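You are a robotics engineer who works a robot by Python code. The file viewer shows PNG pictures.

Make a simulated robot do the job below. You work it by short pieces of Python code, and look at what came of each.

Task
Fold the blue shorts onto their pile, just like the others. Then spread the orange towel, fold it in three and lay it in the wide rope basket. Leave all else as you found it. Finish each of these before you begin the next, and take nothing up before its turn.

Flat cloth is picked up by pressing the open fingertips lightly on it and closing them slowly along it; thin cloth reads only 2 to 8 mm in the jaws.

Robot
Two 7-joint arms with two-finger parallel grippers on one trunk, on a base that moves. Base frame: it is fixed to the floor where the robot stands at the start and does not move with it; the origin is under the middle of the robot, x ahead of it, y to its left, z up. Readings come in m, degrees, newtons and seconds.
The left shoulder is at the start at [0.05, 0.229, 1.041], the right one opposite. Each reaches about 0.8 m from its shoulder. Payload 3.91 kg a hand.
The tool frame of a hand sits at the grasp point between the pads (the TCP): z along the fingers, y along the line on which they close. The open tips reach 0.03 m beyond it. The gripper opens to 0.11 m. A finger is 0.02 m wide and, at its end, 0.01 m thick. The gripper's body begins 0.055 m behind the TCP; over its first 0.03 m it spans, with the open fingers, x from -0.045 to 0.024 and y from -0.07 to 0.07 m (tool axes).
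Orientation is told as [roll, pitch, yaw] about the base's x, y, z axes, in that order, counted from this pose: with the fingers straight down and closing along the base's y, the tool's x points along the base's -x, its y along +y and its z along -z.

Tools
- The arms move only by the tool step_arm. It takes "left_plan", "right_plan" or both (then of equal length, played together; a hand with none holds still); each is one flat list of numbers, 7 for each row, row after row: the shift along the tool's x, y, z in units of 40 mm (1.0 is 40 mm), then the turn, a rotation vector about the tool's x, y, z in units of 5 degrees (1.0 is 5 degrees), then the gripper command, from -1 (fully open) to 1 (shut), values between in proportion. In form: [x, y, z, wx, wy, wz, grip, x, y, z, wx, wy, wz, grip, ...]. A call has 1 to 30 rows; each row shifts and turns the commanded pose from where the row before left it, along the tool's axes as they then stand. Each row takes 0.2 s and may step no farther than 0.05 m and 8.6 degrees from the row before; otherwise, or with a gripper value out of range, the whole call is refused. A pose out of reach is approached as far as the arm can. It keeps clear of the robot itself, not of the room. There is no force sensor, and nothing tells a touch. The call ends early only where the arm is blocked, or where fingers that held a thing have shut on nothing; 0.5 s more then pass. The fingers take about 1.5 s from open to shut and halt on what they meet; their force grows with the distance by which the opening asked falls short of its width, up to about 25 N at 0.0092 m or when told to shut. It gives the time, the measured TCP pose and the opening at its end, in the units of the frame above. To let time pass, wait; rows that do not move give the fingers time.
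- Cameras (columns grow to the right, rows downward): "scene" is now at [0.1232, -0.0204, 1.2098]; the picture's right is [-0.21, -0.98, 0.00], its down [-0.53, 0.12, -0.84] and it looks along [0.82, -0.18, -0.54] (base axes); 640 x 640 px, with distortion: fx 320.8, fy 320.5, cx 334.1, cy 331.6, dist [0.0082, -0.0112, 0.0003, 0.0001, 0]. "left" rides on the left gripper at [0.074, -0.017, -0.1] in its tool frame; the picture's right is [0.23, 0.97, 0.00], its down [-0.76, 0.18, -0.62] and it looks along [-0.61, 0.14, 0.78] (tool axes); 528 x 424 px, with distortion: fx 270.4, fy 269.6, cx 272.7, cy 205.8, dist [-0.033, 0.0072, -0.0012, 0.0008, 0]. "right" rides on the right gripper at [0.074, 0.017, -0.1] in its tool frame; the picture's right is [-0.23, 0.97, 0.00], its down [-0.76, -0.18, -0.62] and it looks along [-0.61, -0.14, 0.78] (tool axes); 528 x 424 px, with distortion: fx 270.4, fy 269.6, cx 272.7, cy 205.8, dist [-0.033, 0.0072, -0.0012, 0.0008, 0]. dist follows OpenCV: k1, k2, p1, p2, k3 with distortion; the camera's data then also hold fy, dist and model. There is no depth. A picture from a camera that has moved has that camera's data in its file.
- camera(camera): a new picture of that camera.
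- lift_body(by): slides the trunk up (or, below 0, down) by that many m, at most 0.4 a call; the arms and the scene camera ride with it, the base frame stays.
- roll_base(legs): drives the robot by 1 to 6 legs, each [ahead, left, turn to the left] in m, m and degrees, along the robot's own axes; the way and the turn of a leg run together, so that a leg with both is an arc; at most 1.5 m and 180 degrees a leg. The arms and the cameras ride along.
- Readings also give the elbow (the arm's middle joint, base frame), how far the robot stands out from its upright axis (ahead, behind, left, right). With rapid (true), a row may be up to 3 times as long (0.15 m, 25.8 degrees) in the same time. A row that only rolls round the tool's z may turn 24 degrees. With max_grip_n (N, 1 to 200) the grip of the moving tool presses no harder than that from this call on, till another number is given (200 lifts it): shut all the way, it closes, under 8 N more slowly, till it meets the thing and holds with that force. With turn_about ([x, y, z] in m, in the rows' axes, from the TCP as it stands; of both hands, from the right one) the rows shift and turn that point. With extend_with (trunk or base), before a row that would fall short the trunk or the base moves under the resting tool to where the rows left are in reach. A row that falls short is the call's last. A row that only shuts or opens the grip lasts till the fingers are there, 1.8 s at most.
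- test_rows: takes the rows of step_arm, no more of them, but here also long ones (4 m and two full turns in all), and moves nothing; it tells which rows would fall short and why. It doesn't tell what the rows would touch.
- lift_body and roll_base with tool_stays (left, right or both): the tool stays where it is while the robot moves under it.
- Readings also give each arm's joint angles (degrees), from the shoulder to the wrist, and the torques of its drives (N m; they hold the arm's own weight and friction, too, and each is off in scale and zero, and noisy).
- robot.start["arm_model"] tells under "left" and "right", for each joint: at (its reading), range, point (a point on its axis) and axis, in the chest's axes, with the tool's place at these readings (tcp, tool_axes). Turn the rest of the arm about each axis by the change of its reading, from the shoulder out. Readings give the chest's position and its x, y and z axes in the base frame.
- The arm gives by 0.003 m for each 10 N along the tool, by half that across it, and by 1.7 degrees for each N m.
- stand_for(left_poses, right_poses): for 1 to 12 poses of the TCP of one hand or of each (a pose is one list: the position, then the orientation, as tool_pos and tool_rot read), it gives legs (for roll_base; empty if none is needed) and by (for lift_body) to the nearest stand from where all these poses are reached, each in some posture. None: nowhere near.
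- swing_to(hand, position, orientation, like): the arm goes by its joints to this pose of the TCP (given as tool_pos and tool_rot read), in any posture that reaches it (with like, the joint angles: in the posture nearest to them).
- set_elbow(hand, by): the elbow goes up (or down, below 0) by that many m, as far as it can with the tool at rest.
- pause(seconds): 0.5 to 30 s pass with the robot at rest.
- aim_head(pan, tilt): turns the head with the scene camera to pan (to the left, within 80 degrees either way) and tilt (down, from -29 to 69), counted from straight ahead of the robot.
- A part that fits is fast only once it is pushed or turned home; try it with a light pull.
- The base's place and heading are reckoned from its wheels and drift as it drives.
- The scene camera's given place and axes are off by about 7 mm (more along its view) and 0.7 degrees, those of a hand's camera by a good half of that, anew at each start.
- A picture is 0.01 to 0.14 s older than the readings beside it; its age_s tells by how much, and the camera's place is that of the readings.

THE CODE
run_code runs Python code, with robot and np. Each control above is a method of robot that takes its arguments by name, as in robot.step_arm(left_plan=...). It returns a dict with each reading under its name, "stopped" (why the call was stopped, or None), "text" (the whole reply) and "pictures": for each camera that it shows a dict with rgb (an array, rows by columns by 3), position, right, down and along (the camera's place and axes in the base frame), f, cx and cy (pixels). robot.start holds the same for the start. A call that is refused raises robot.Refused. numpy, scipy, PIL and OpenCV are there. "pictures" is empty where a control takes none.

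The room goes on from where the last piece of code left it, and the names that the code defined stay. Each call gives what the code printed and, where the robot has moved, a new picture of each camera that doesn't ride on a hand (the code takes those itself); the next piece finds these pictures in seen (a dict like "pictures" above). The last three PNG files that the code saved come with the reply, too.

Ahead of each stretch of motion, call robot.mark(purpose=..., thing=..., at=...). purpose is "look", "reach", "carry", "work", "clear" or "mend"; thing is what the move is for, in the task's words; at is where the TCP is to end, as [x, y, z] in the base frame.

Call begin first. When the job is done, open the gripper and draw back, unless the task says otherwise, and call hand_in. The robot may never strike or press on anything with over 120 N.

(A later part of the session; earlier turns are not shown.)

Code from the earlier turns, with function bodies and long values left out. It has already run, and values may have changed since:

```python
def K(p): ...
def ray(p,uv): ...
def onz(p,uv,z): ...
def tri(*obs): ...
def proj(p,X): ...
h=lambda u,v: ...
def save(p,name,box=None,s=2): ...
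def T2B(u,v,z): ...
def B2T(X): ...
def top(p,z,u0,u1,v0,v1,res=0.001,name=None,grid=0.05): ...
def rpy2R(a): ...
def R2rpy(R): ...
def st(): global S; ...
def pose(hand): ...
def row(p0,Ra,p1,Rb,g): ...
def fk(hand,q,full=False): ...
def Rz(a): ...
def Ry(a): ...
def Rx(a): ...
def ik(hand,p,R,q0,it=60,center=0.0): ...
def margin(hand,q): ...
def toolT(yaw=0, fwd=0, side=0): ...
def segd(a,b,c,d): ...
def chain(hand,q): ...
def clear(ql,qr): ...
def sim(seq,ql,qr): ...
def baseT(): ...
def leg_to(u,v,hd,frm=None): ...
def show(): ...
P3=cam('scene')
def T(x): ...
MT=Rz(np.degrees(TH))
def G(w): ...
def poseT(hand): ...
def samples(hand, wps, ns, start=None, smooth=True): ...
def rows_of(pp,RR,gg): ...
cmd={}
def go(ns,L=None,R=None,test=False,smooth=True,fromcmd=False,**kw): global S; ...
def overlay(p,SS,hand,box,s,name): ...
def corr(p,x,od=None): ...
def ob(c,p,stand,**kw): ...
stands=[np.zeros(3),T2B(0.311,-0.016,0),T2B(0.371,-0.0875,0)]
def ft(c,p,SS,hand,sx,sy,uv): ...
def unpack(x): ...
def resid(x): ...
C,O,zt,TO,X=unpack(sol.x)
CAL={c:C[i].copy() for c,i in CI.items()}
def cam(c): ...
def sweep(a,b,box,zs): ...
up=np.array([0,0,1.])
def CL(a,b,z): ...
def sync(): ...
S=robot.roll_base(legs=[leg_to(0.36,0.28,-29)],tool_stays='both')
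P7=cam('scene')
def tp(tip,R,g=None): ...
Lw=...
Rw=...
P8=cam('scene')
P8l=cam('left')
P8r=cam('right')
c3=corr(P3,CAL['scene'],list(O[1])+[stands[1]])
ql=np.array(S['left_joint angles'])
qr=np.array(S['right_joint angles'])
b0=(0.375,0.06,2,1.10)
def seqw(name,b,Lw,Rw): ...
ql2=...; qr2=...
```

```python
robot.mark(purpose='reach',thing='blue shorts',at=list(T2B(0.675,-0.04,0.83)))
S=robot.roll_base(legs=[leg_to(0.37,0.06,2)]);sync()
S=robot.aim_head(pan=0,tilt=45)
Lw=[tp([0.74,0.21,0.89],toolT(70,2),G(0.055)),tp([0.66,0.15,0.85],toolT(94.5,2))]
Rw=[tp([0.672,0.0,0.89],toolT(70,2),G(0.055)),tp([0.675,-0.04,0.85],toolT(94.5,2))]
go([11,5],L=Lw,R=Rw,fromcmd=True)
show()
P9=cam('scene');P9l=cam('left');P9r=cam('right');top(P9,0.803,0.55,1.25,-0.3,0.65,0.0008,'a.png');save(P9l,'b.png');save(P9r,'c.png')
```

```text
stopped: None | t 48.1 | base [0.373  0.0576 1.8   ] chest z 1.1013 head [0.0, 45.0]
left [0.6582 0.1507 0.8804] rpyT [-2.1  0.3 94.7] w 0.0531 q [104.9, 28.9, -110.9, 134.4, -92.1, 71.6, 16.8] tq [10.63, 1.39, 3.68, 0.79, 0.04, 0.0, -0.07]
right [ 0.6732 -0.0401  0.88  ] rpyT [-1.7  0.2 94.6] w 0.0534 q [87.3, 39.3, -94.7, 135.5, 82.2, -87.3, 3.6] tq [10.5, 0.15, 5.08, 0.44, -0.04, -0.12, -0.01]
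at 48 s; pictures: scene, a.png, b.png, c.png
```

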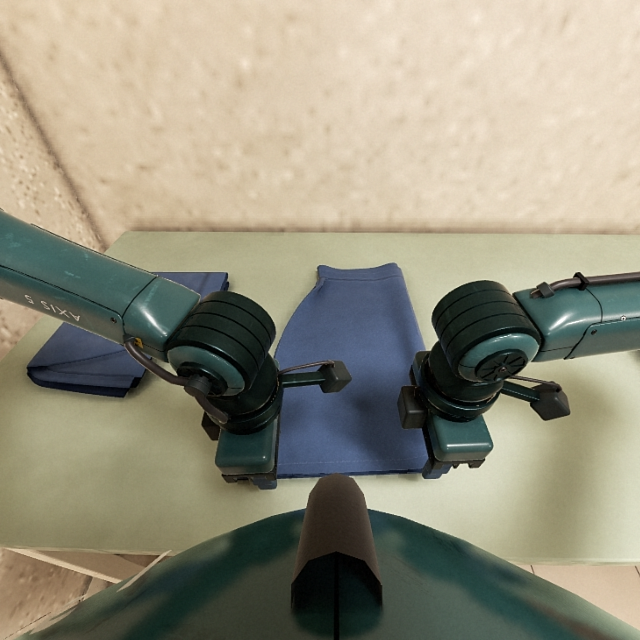

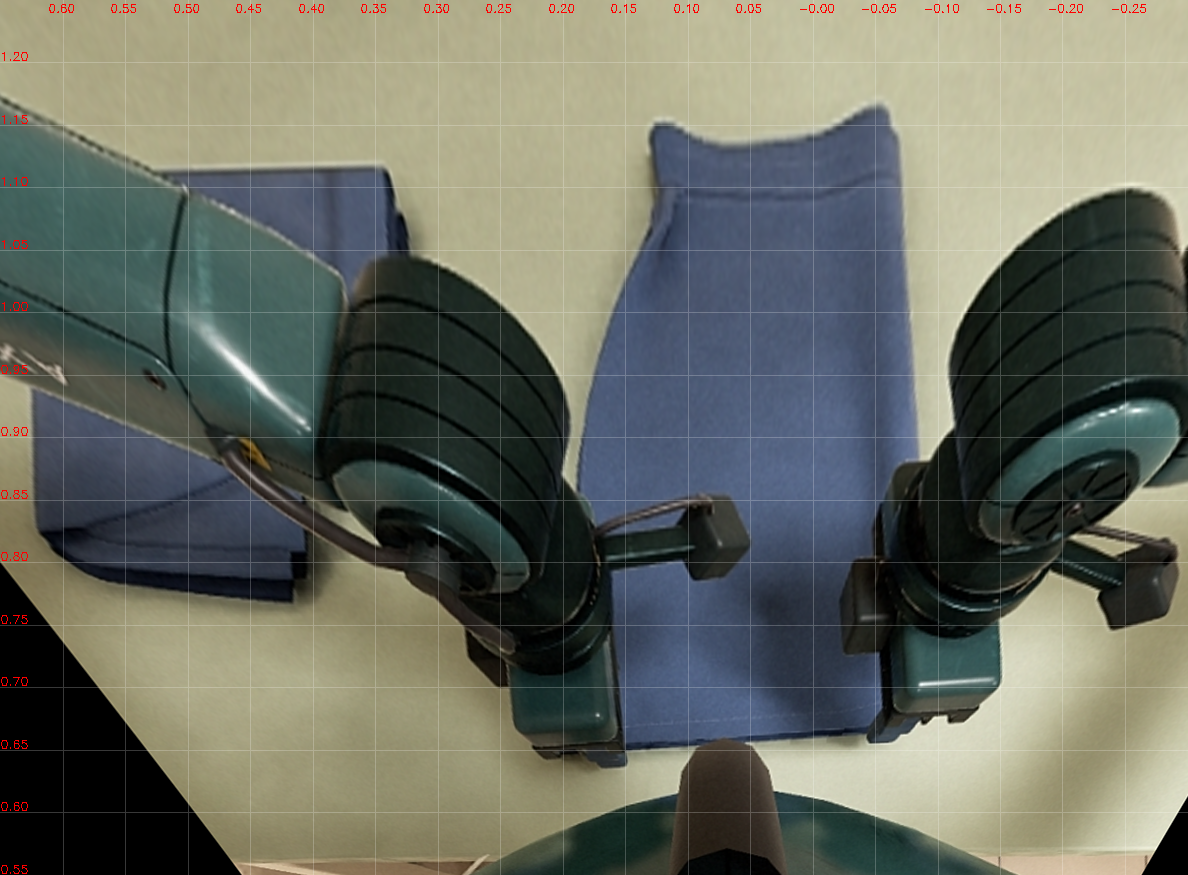

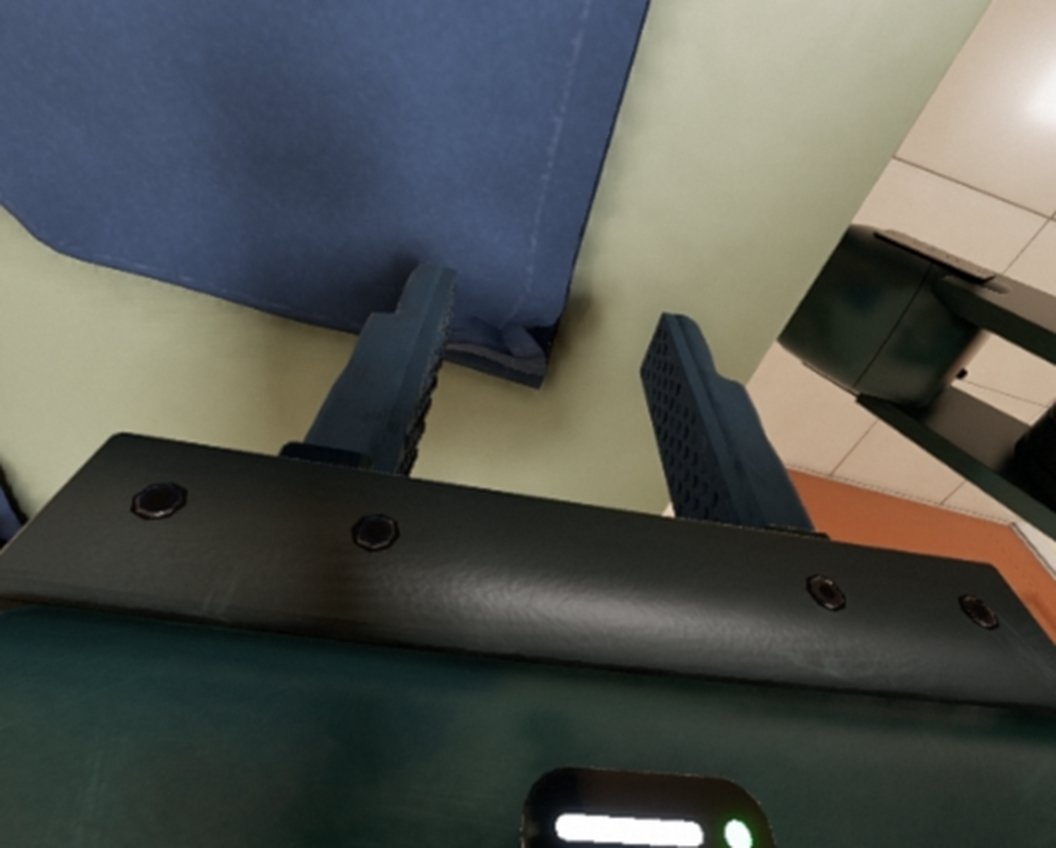

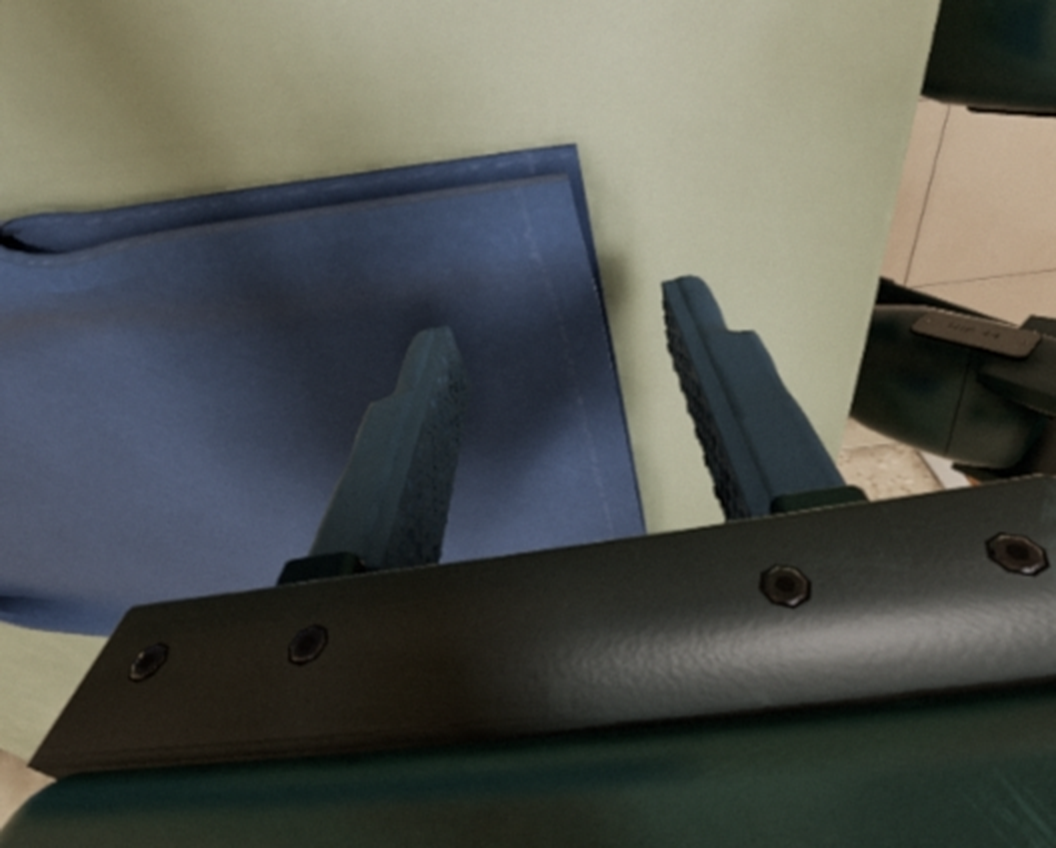

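```python
def Q(p,u,v,z=0.802): return B2T(onz(p,h(u,v),z))
print('L hem',Q(P9l,573,280),Q(P9l,648,5),Q(P9l,541,388))
print('R hem',Q(P9r,577,144),Q(P9r,569,175),Q(P9r,608,320),Q(P9r,646,532))
go([5],L=[tp([0.66,0.15,0.7985],toolT(94.5,2))],R=[tp([0.675,-0.036,0.7985],toolT(94.5,2))],fromcmd=True)
show()
save(cam('left'),'a.png');save(cam('right'),'b.png')
```

```text
L hem [0.651 0.157 0.802] [0.6578 0.0782 0.802 ] [0.6479 0.2042 0.802 ]
R hem [ 0.6651 -0.0767  0.802 ] [ 0.6685 -0.0685  0.802 ] [ 0.6609 -0.0177  0.802 ] [0.6517 0.1028 0.802 ]
stopped: None | t 49.5 | base [0.3729 0.0576 1.8   ] chest z 1.1014 head [0.0, 45.0]
left [0.6582 0.1504 0.831 ] rpyT [-2.4  0.4 94.6] w 0.0531 q [99.2, 26.7, -117.1, 132.4, -102.1, 68.0, 19.5] tq [8.72, -0.08, 2.64, 1.27, -0.02, -0.14, -0.06]
right [ 0.6734 -0.0363  0.8313] rpyT [-2.2  0.2 94.5] w 0.0534 q [81.2, 38.0, -100.0, 133.2, 72.2, -84.0, 4.1] tq [8.37, 0.76, 3.34, 1.01, 0.0, 0.24, 0.0]
at 50 s; pictures: scene, a.png, b.png
```

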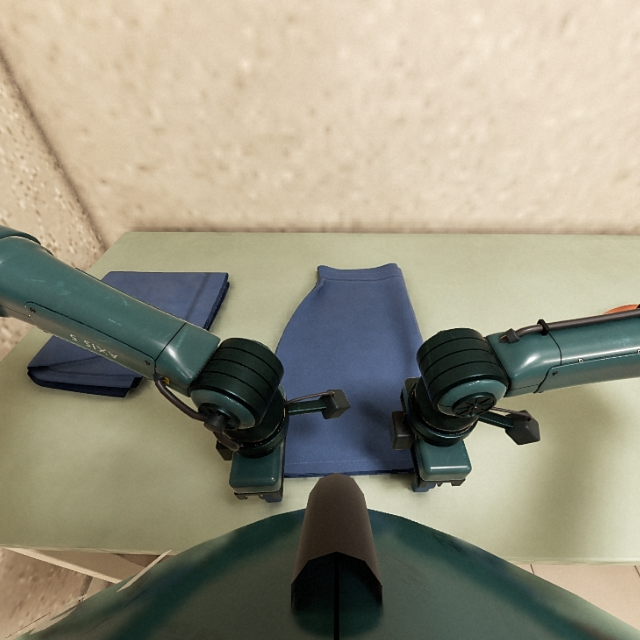

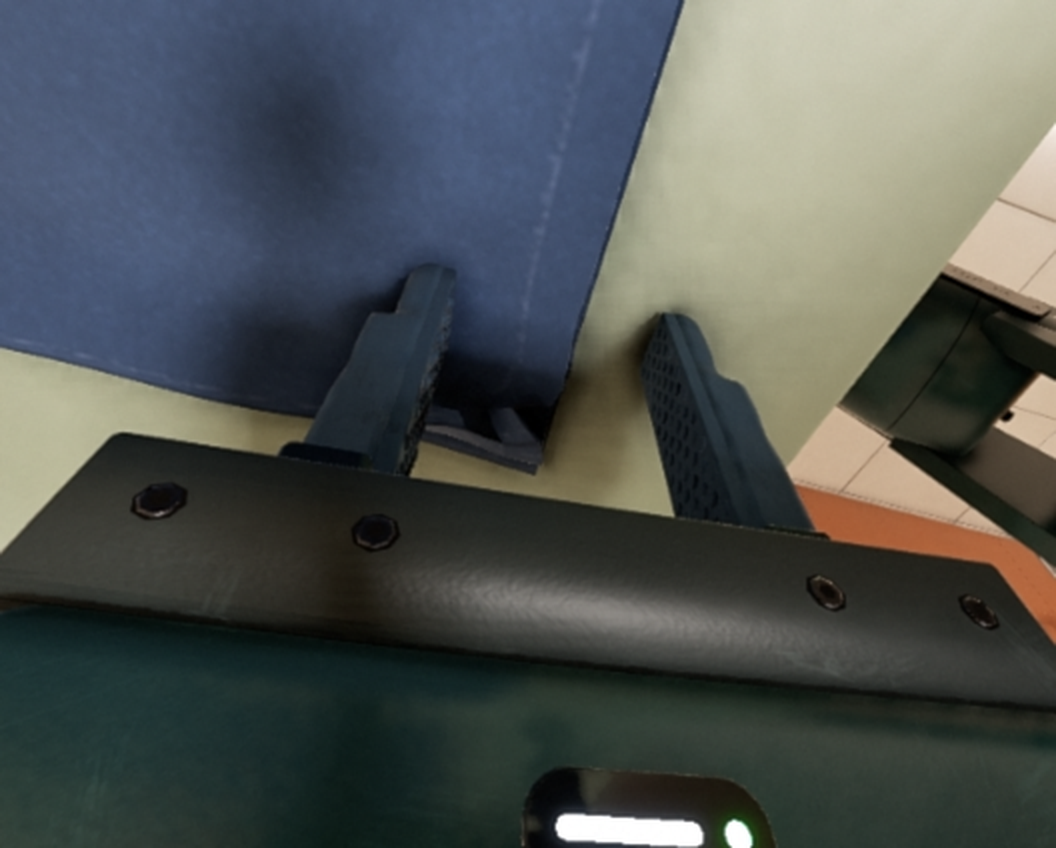

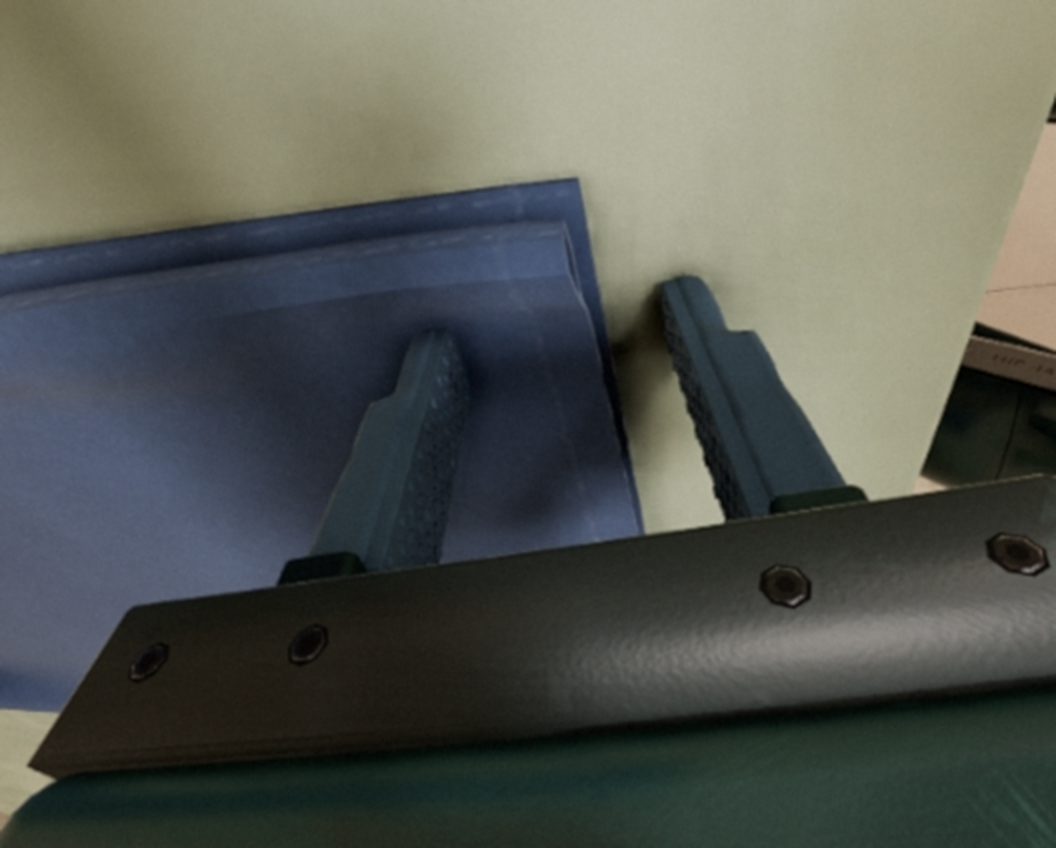

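```python
def about(pin,R,w,s,g=None): return (np.array(pin,float)-R@np.array([0,s*w/2,0.03]),R,G(w) if g is None else g)
pinL=cmd['left'][0]+cmd['left'][1]@np.array([0,-0.0267,0.03]);pinR=cmd['right'][0]+cmd['right'][1]@np.array([0,-0.0267,0.03]);print(pinL,pinR)
pinL[2]=pinR[2]=0.7985
robot.mark(purpose='work',thing='blue shorts',at=list(T2B(0.695,-0.036,0.83)))
W=lambda pin:[about(pin,toolT(94.5,5),0.043,-1),about(pin,toolT(94.5,6),0.027,-1)]
go([2,3],L=W(pinL),R=W(pinR),fromcmd=True,smooth=False)
show()
save(cam('left'),'a.png');save(cam('right'),'b.png')
```

```text
[0.6866 0.1521 0.7994] [ 0.7016 -0.0339  0.7994]
stopped: None | t 50.8 | base [0.3729 0.0576 1.8   ] chest z 1.101 head [0.0, 45.0]
left [0.6664 0.1504 0.8309] rpyT [-5.9  0.6 94.4] w 0.0278 q [99.5, 26.4, -117.6, 132.7, -105.9, 68.6, 21.3] tq [9.55, 2.48, 1.63, -1.38, -1.51, 0.56, -0.06]
right [ 0.6805 -0.0349  0.8308] rpyT [-5.5  0.6 94.8] w 0.0278 q [81.4, 37.5, -100.5, 133.4, 68.8, -84.5, 4.9] tq [9.68, 0.94, 3.99, -2.08, -1.51, 0.09, 0.0]
at 51 s; pictures: scene, a.png, b.png
```

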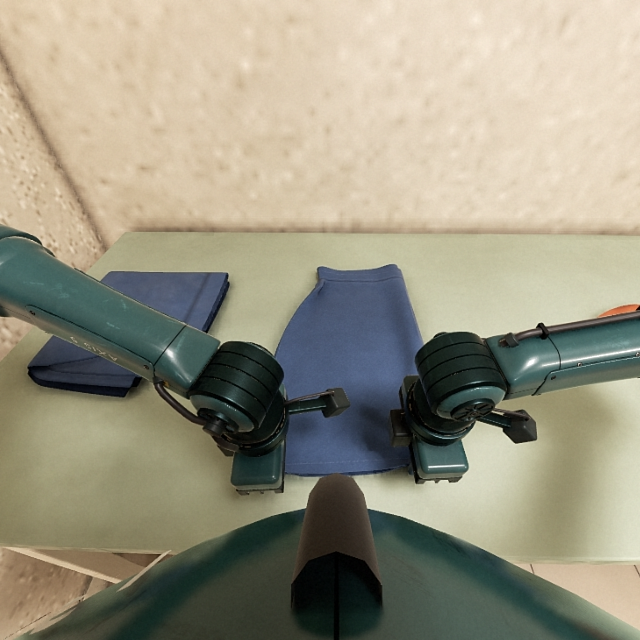

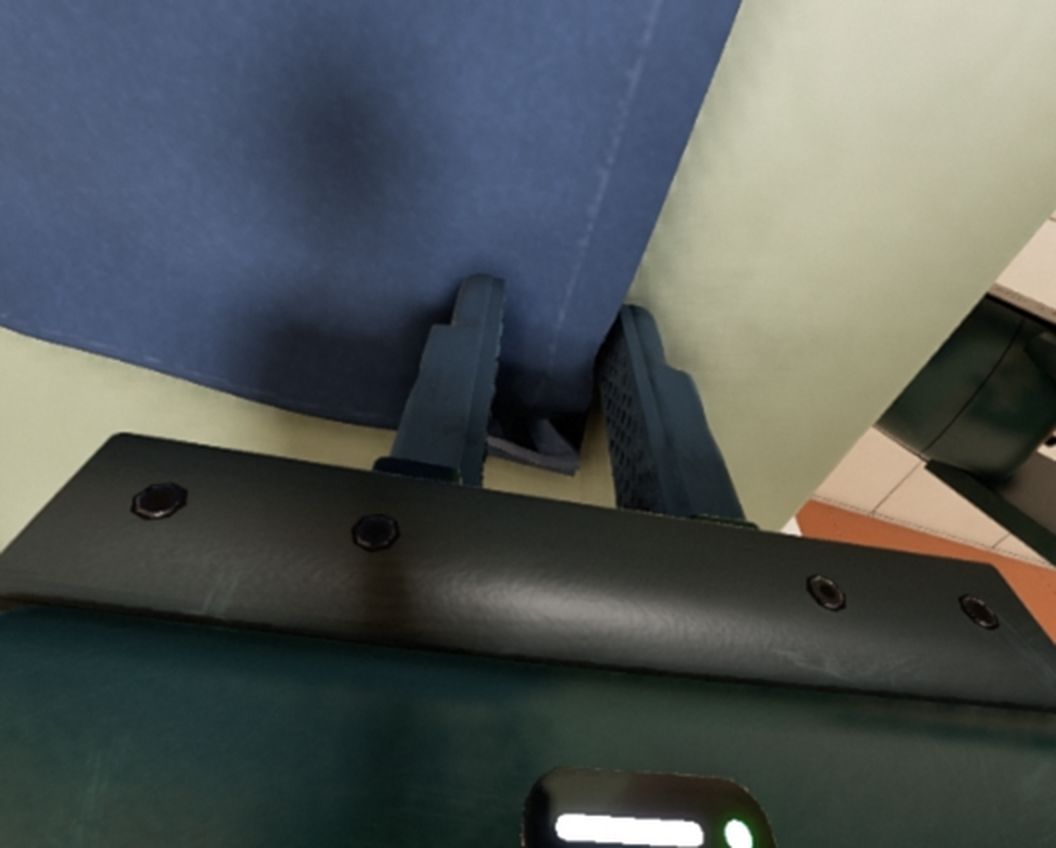

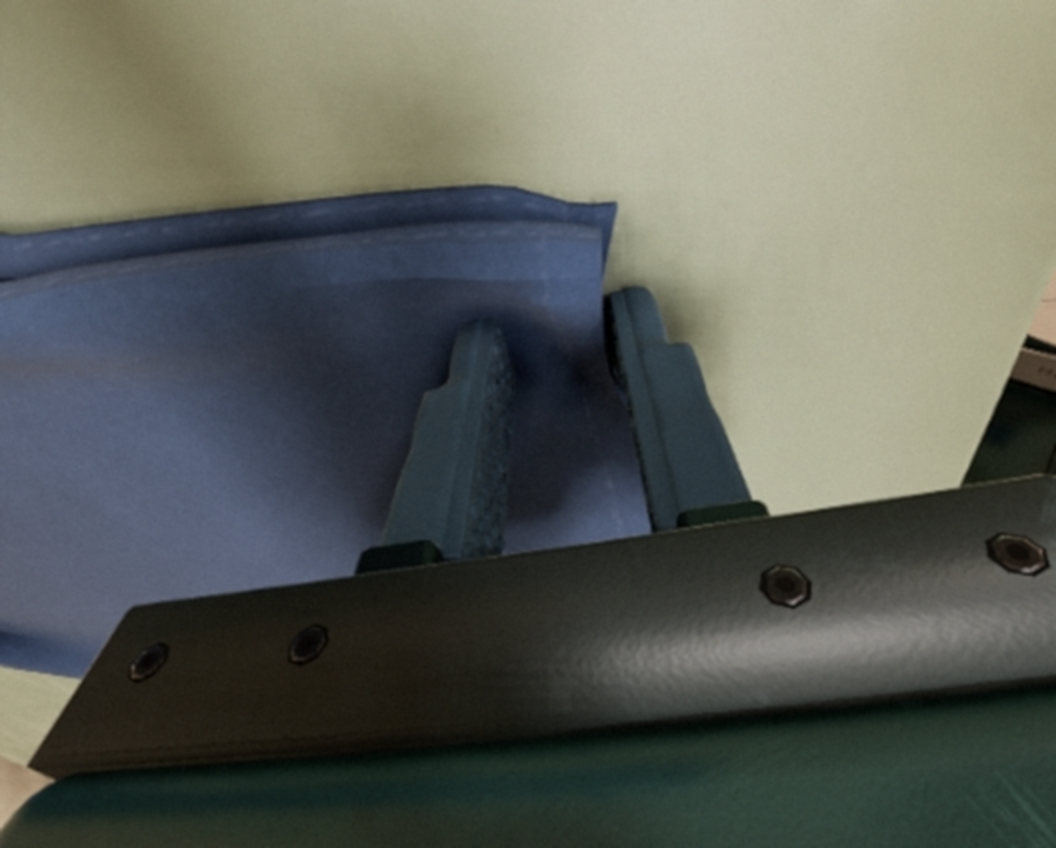

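```python
W=lambda pin:[about(pin+np.array([-0.003,0,0.001]),toolT(94.5,5),0.008,-1,1),(None,None,1)]
go([5,2],L=W(pinL),R=W(pinR),fromcmd=True,smooth=False)
show()
save(cam('left'),'a.png',s=1.5);save(cam('right'),'b.png',s=1.5)
```

```text
stopped: None | t 52.2 | base [0.373  0.0576 1.8   ] chest z 1.1011 head [0.0, 45.0]
left [0.6754 0.1507 0.8321] rpyT [-5.1  0.8 94.3] w 0.0077 q [99.6, 27.1, -117.2, 131.0, -104.1, 68.0, 18.4] tq [9.31, 1.44, 2.39, 0.28, -0.28, 0.37, -0.08]
right [ 0.69   -0.0336  0.8323] rpyT [-5.4  0.1 94.8] w 0.0064 q [81.7, 37.8, -99.8, 131.9, 69.7, -83.7, 3.1] tq [8.5, 1.23, 2.98, -0.12, -0.27, -0.44, -0.04]
at 52 s; pictures: scene, a.png, b.png
```

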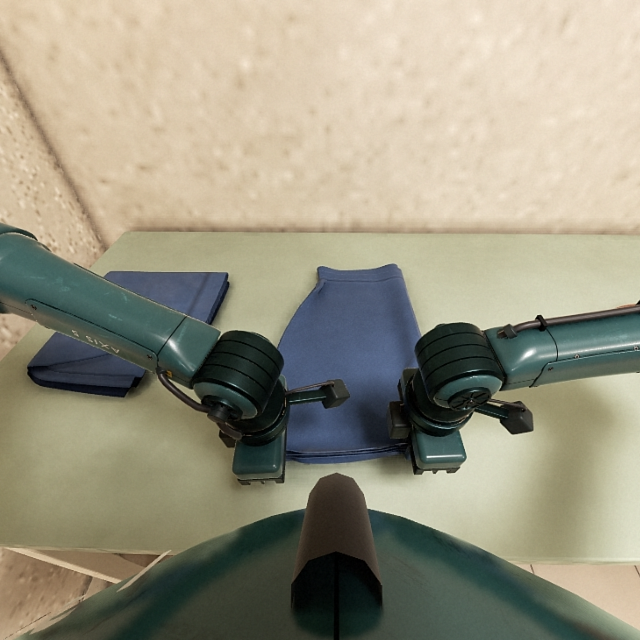

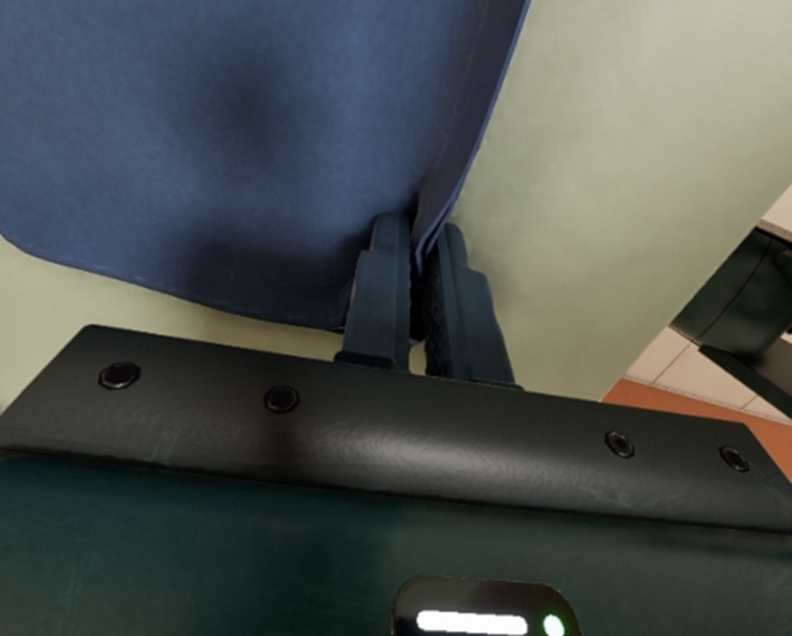

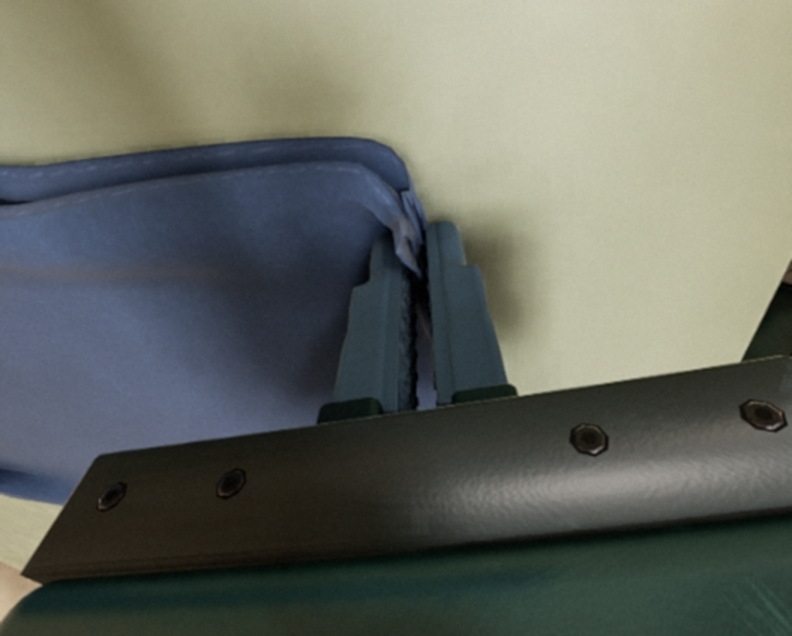

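```python
e2=Rz(4.5)[:,0]
tL=np.array([0.678,0.151,0.8]);tR=np.array([0.693,-0.0336,0.8])
def arc(t,pts): return [tp(t+e2*s+up*hh,toolT(94.5,f)) for s,hh,f in pts]
robot.mark(purpose='work',thing='blue shorts',at=list(MT@(tR+e2*0.345+up*0.045)))
pts=[(0.02,0.055,3),(0.08,0.12,0)]
go([3,3],L=arc(tL,pts),R=arc(tR,pts),fromcmd=True)
show()
save(cam('left'),'a.png',s=1.5);save(cam('right'),'b.png',s=1.5)
```

```text
stopped: None | t 54.0 | base [0.373  0.0576 1.8   ] chest z 1.1021 head [0.0, 45.0]
left [0.7571 0.1572 0.9509] rpyT [-0.1  0.2 94.2] w 0.0042 q [110.3, 31.0, -105.2, 114.1, -75.9, 78.9, -7.9] tq [12.85, 0.12, 4.31, -0.62, -0.12, -0.01, -0.02]
right [ 0.7721 -0.0272  0.9508] rpyT [-0.2 -0.  94.5] w 0.0048 q [94.5, 35.0, -87.8, 113.5, 95.1, -92.9, -14.0] tq [12.75, 0.96, 6.25, -0.93, 0.06, -0.16, -0.06]
at 54 s; pictures: scene, a.png, b.png
```

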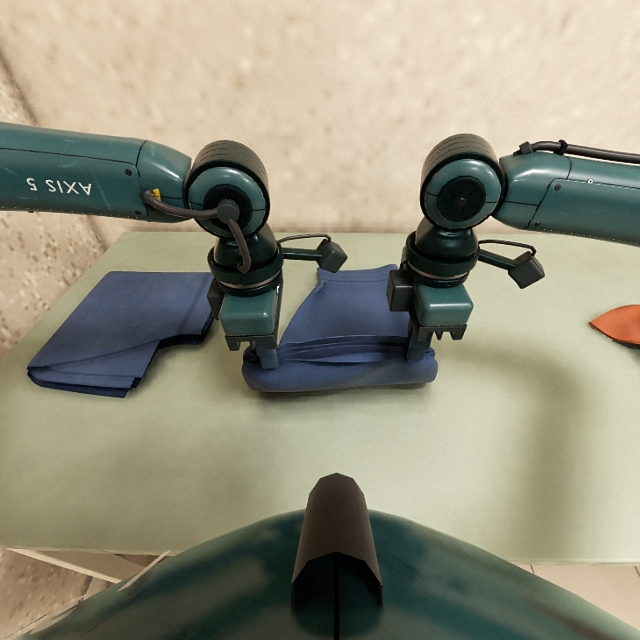

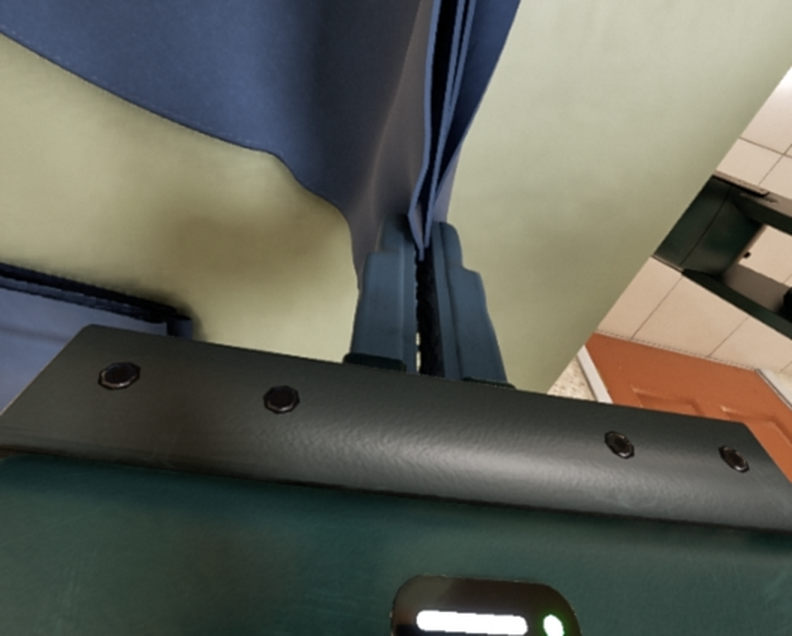

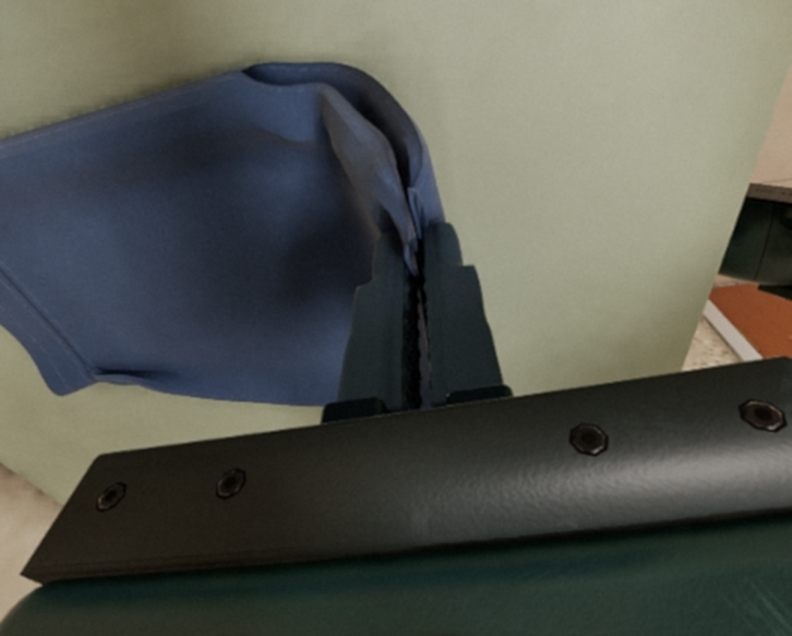

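```python
pts=[(0.18,0.155,3),(0.28,0.118,10),(0.34,0.055,16),(0.36,0.022,18)]
go([4,4,3,3],L=arc(tL,pts),R=arc(tR,pts),fromcmd=True)
show()
PA=cam('scene');PAl=cam('left');PAr=cam('right')
save(PAl,'a.png',s=2);save(PAr,'b.png',s=2);top(PA,0.81,0.75,1.25,-0.2,0.3,0.0005,'c.png');
```

```text
stopped: None | t 57.6 | base [0.373  0.0576 1.8   ] chest z 1.1014 head [0.0, 45.0]
left [1.0271 0.1784 0.851 ] rpyT [-17.7   1.5  94.5] w 0.0042 q [91.0, 10.9, -109.0, 51.9, -89.4, 62.2, -43.4] tq [18.2, 1.81, 3.68, -0.4, -0.35, -0.15, 0.03]
right [ 1.042  -0.0058  0.851 ] rpyT [-17.8   1.3  94.5] w 0.0048 q [84.1, 7.9, -93.3, 45.4, 76.9, -69.4, -52.5] tq [18.36, 1.33, 4.33, -0.26, -0.48, 0.22, 0.04]
at 58 s; pictures: scene, a.png, b.png, c.png
```

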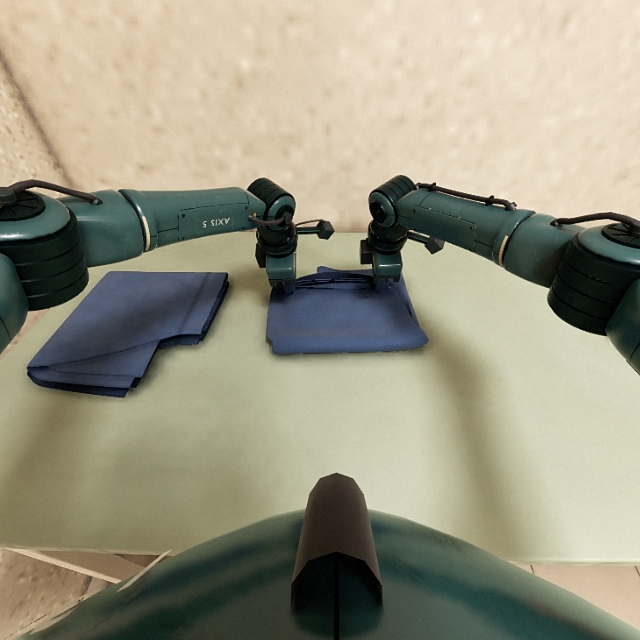

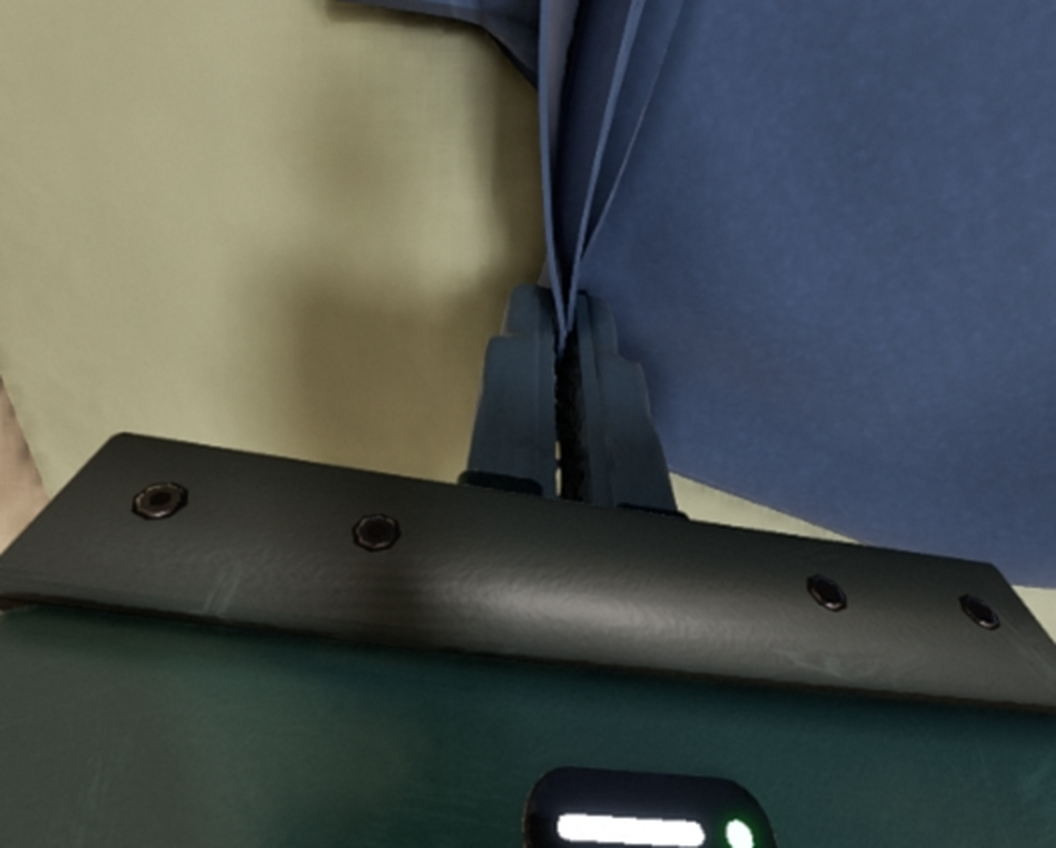

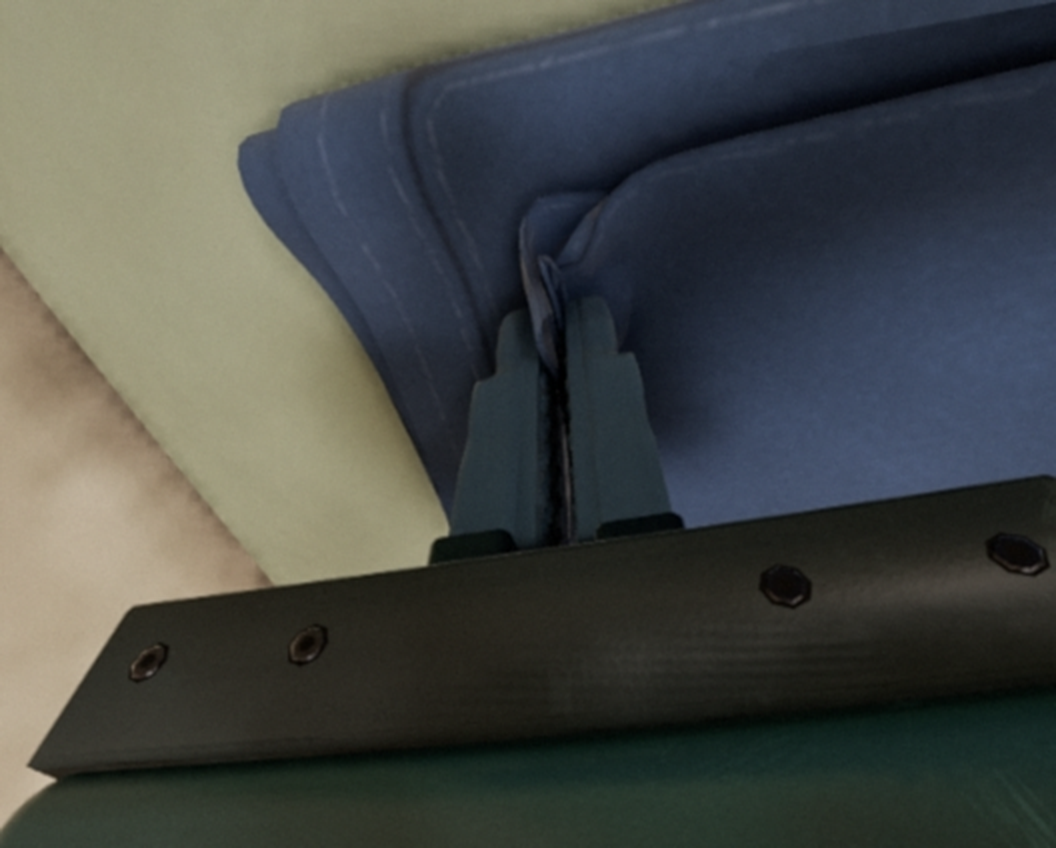

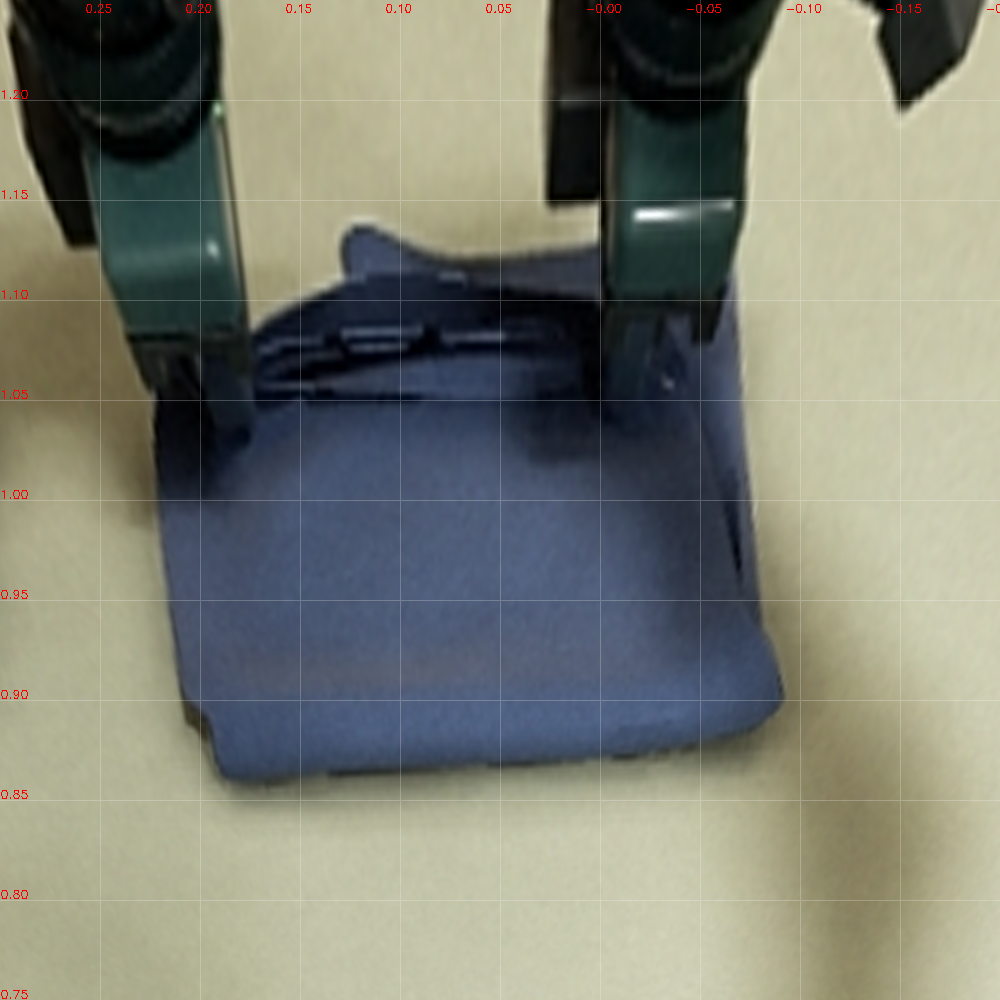

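```python
robot.mark(purpose='clear',thing='blue shorts',at=list(T2B(1.04,-0.005,0.9)))
def rel(t): return [tp(t+e2*0.375+up*0.028,toolT(94.5,21),G(0.03)),tp(t+e2*0.395+up*0.034,toolT(94.5,25),G(0.03)),tp(t+e2*0.37+up*0.10,toolT(94.5,21),G(0.045))]
go([3,2,3],L=rel(tL),R=rel(tR),fromcmd=True)
Rp=toolT(95,12,-12)
robot.mark(purpose='reach',thing='blue shorts',at=list(T2B(0.88,-0.035,0.83)))
go([7],L=[tp([0.872,0.15,0.87],Rp,G(0.06))],R=[tp([0.888,-0.04,0.87],Rp,G(0.06))],fromcmd=True)
show()
PB=cam('scene');PBl=cam('left');PBr=cam('right')
save(PBl,'a.png',s=2);save(PBr,'b.png',s=2);top(PB,0.81,0.75,1.25,-0.2,0.3,0.0005,'c.png');
```

```text
stopped: None | t 62.0 | base [0.373  0.0576 1.8   ] chest z 1.0987 head [0.0, 45.0]
left [0.8659 0.1559 0.8992] rpyT [-10.8  13.1  94.8] w 0.0595 q [101.2, 32.6, -107.6, 100.9, -89.0, 61.2, -17.3] tq [13.81, 0.17, 5.18, 0.09, -0.09, -0.17, -0.09]
right [ 0.8814 -0.0347  0.8991] rpyT [-11.   12.8  94.8] w 0.0611 q [94.2, 25.1, -98.7, 94.6, 78.1, -90.1, -24.4] tq [14.16, 0.67, 6.53, -0.02, -0.26, -0.16, -0.02]
at 62 s; pictures: scene, a.png, b.png, c.png
```

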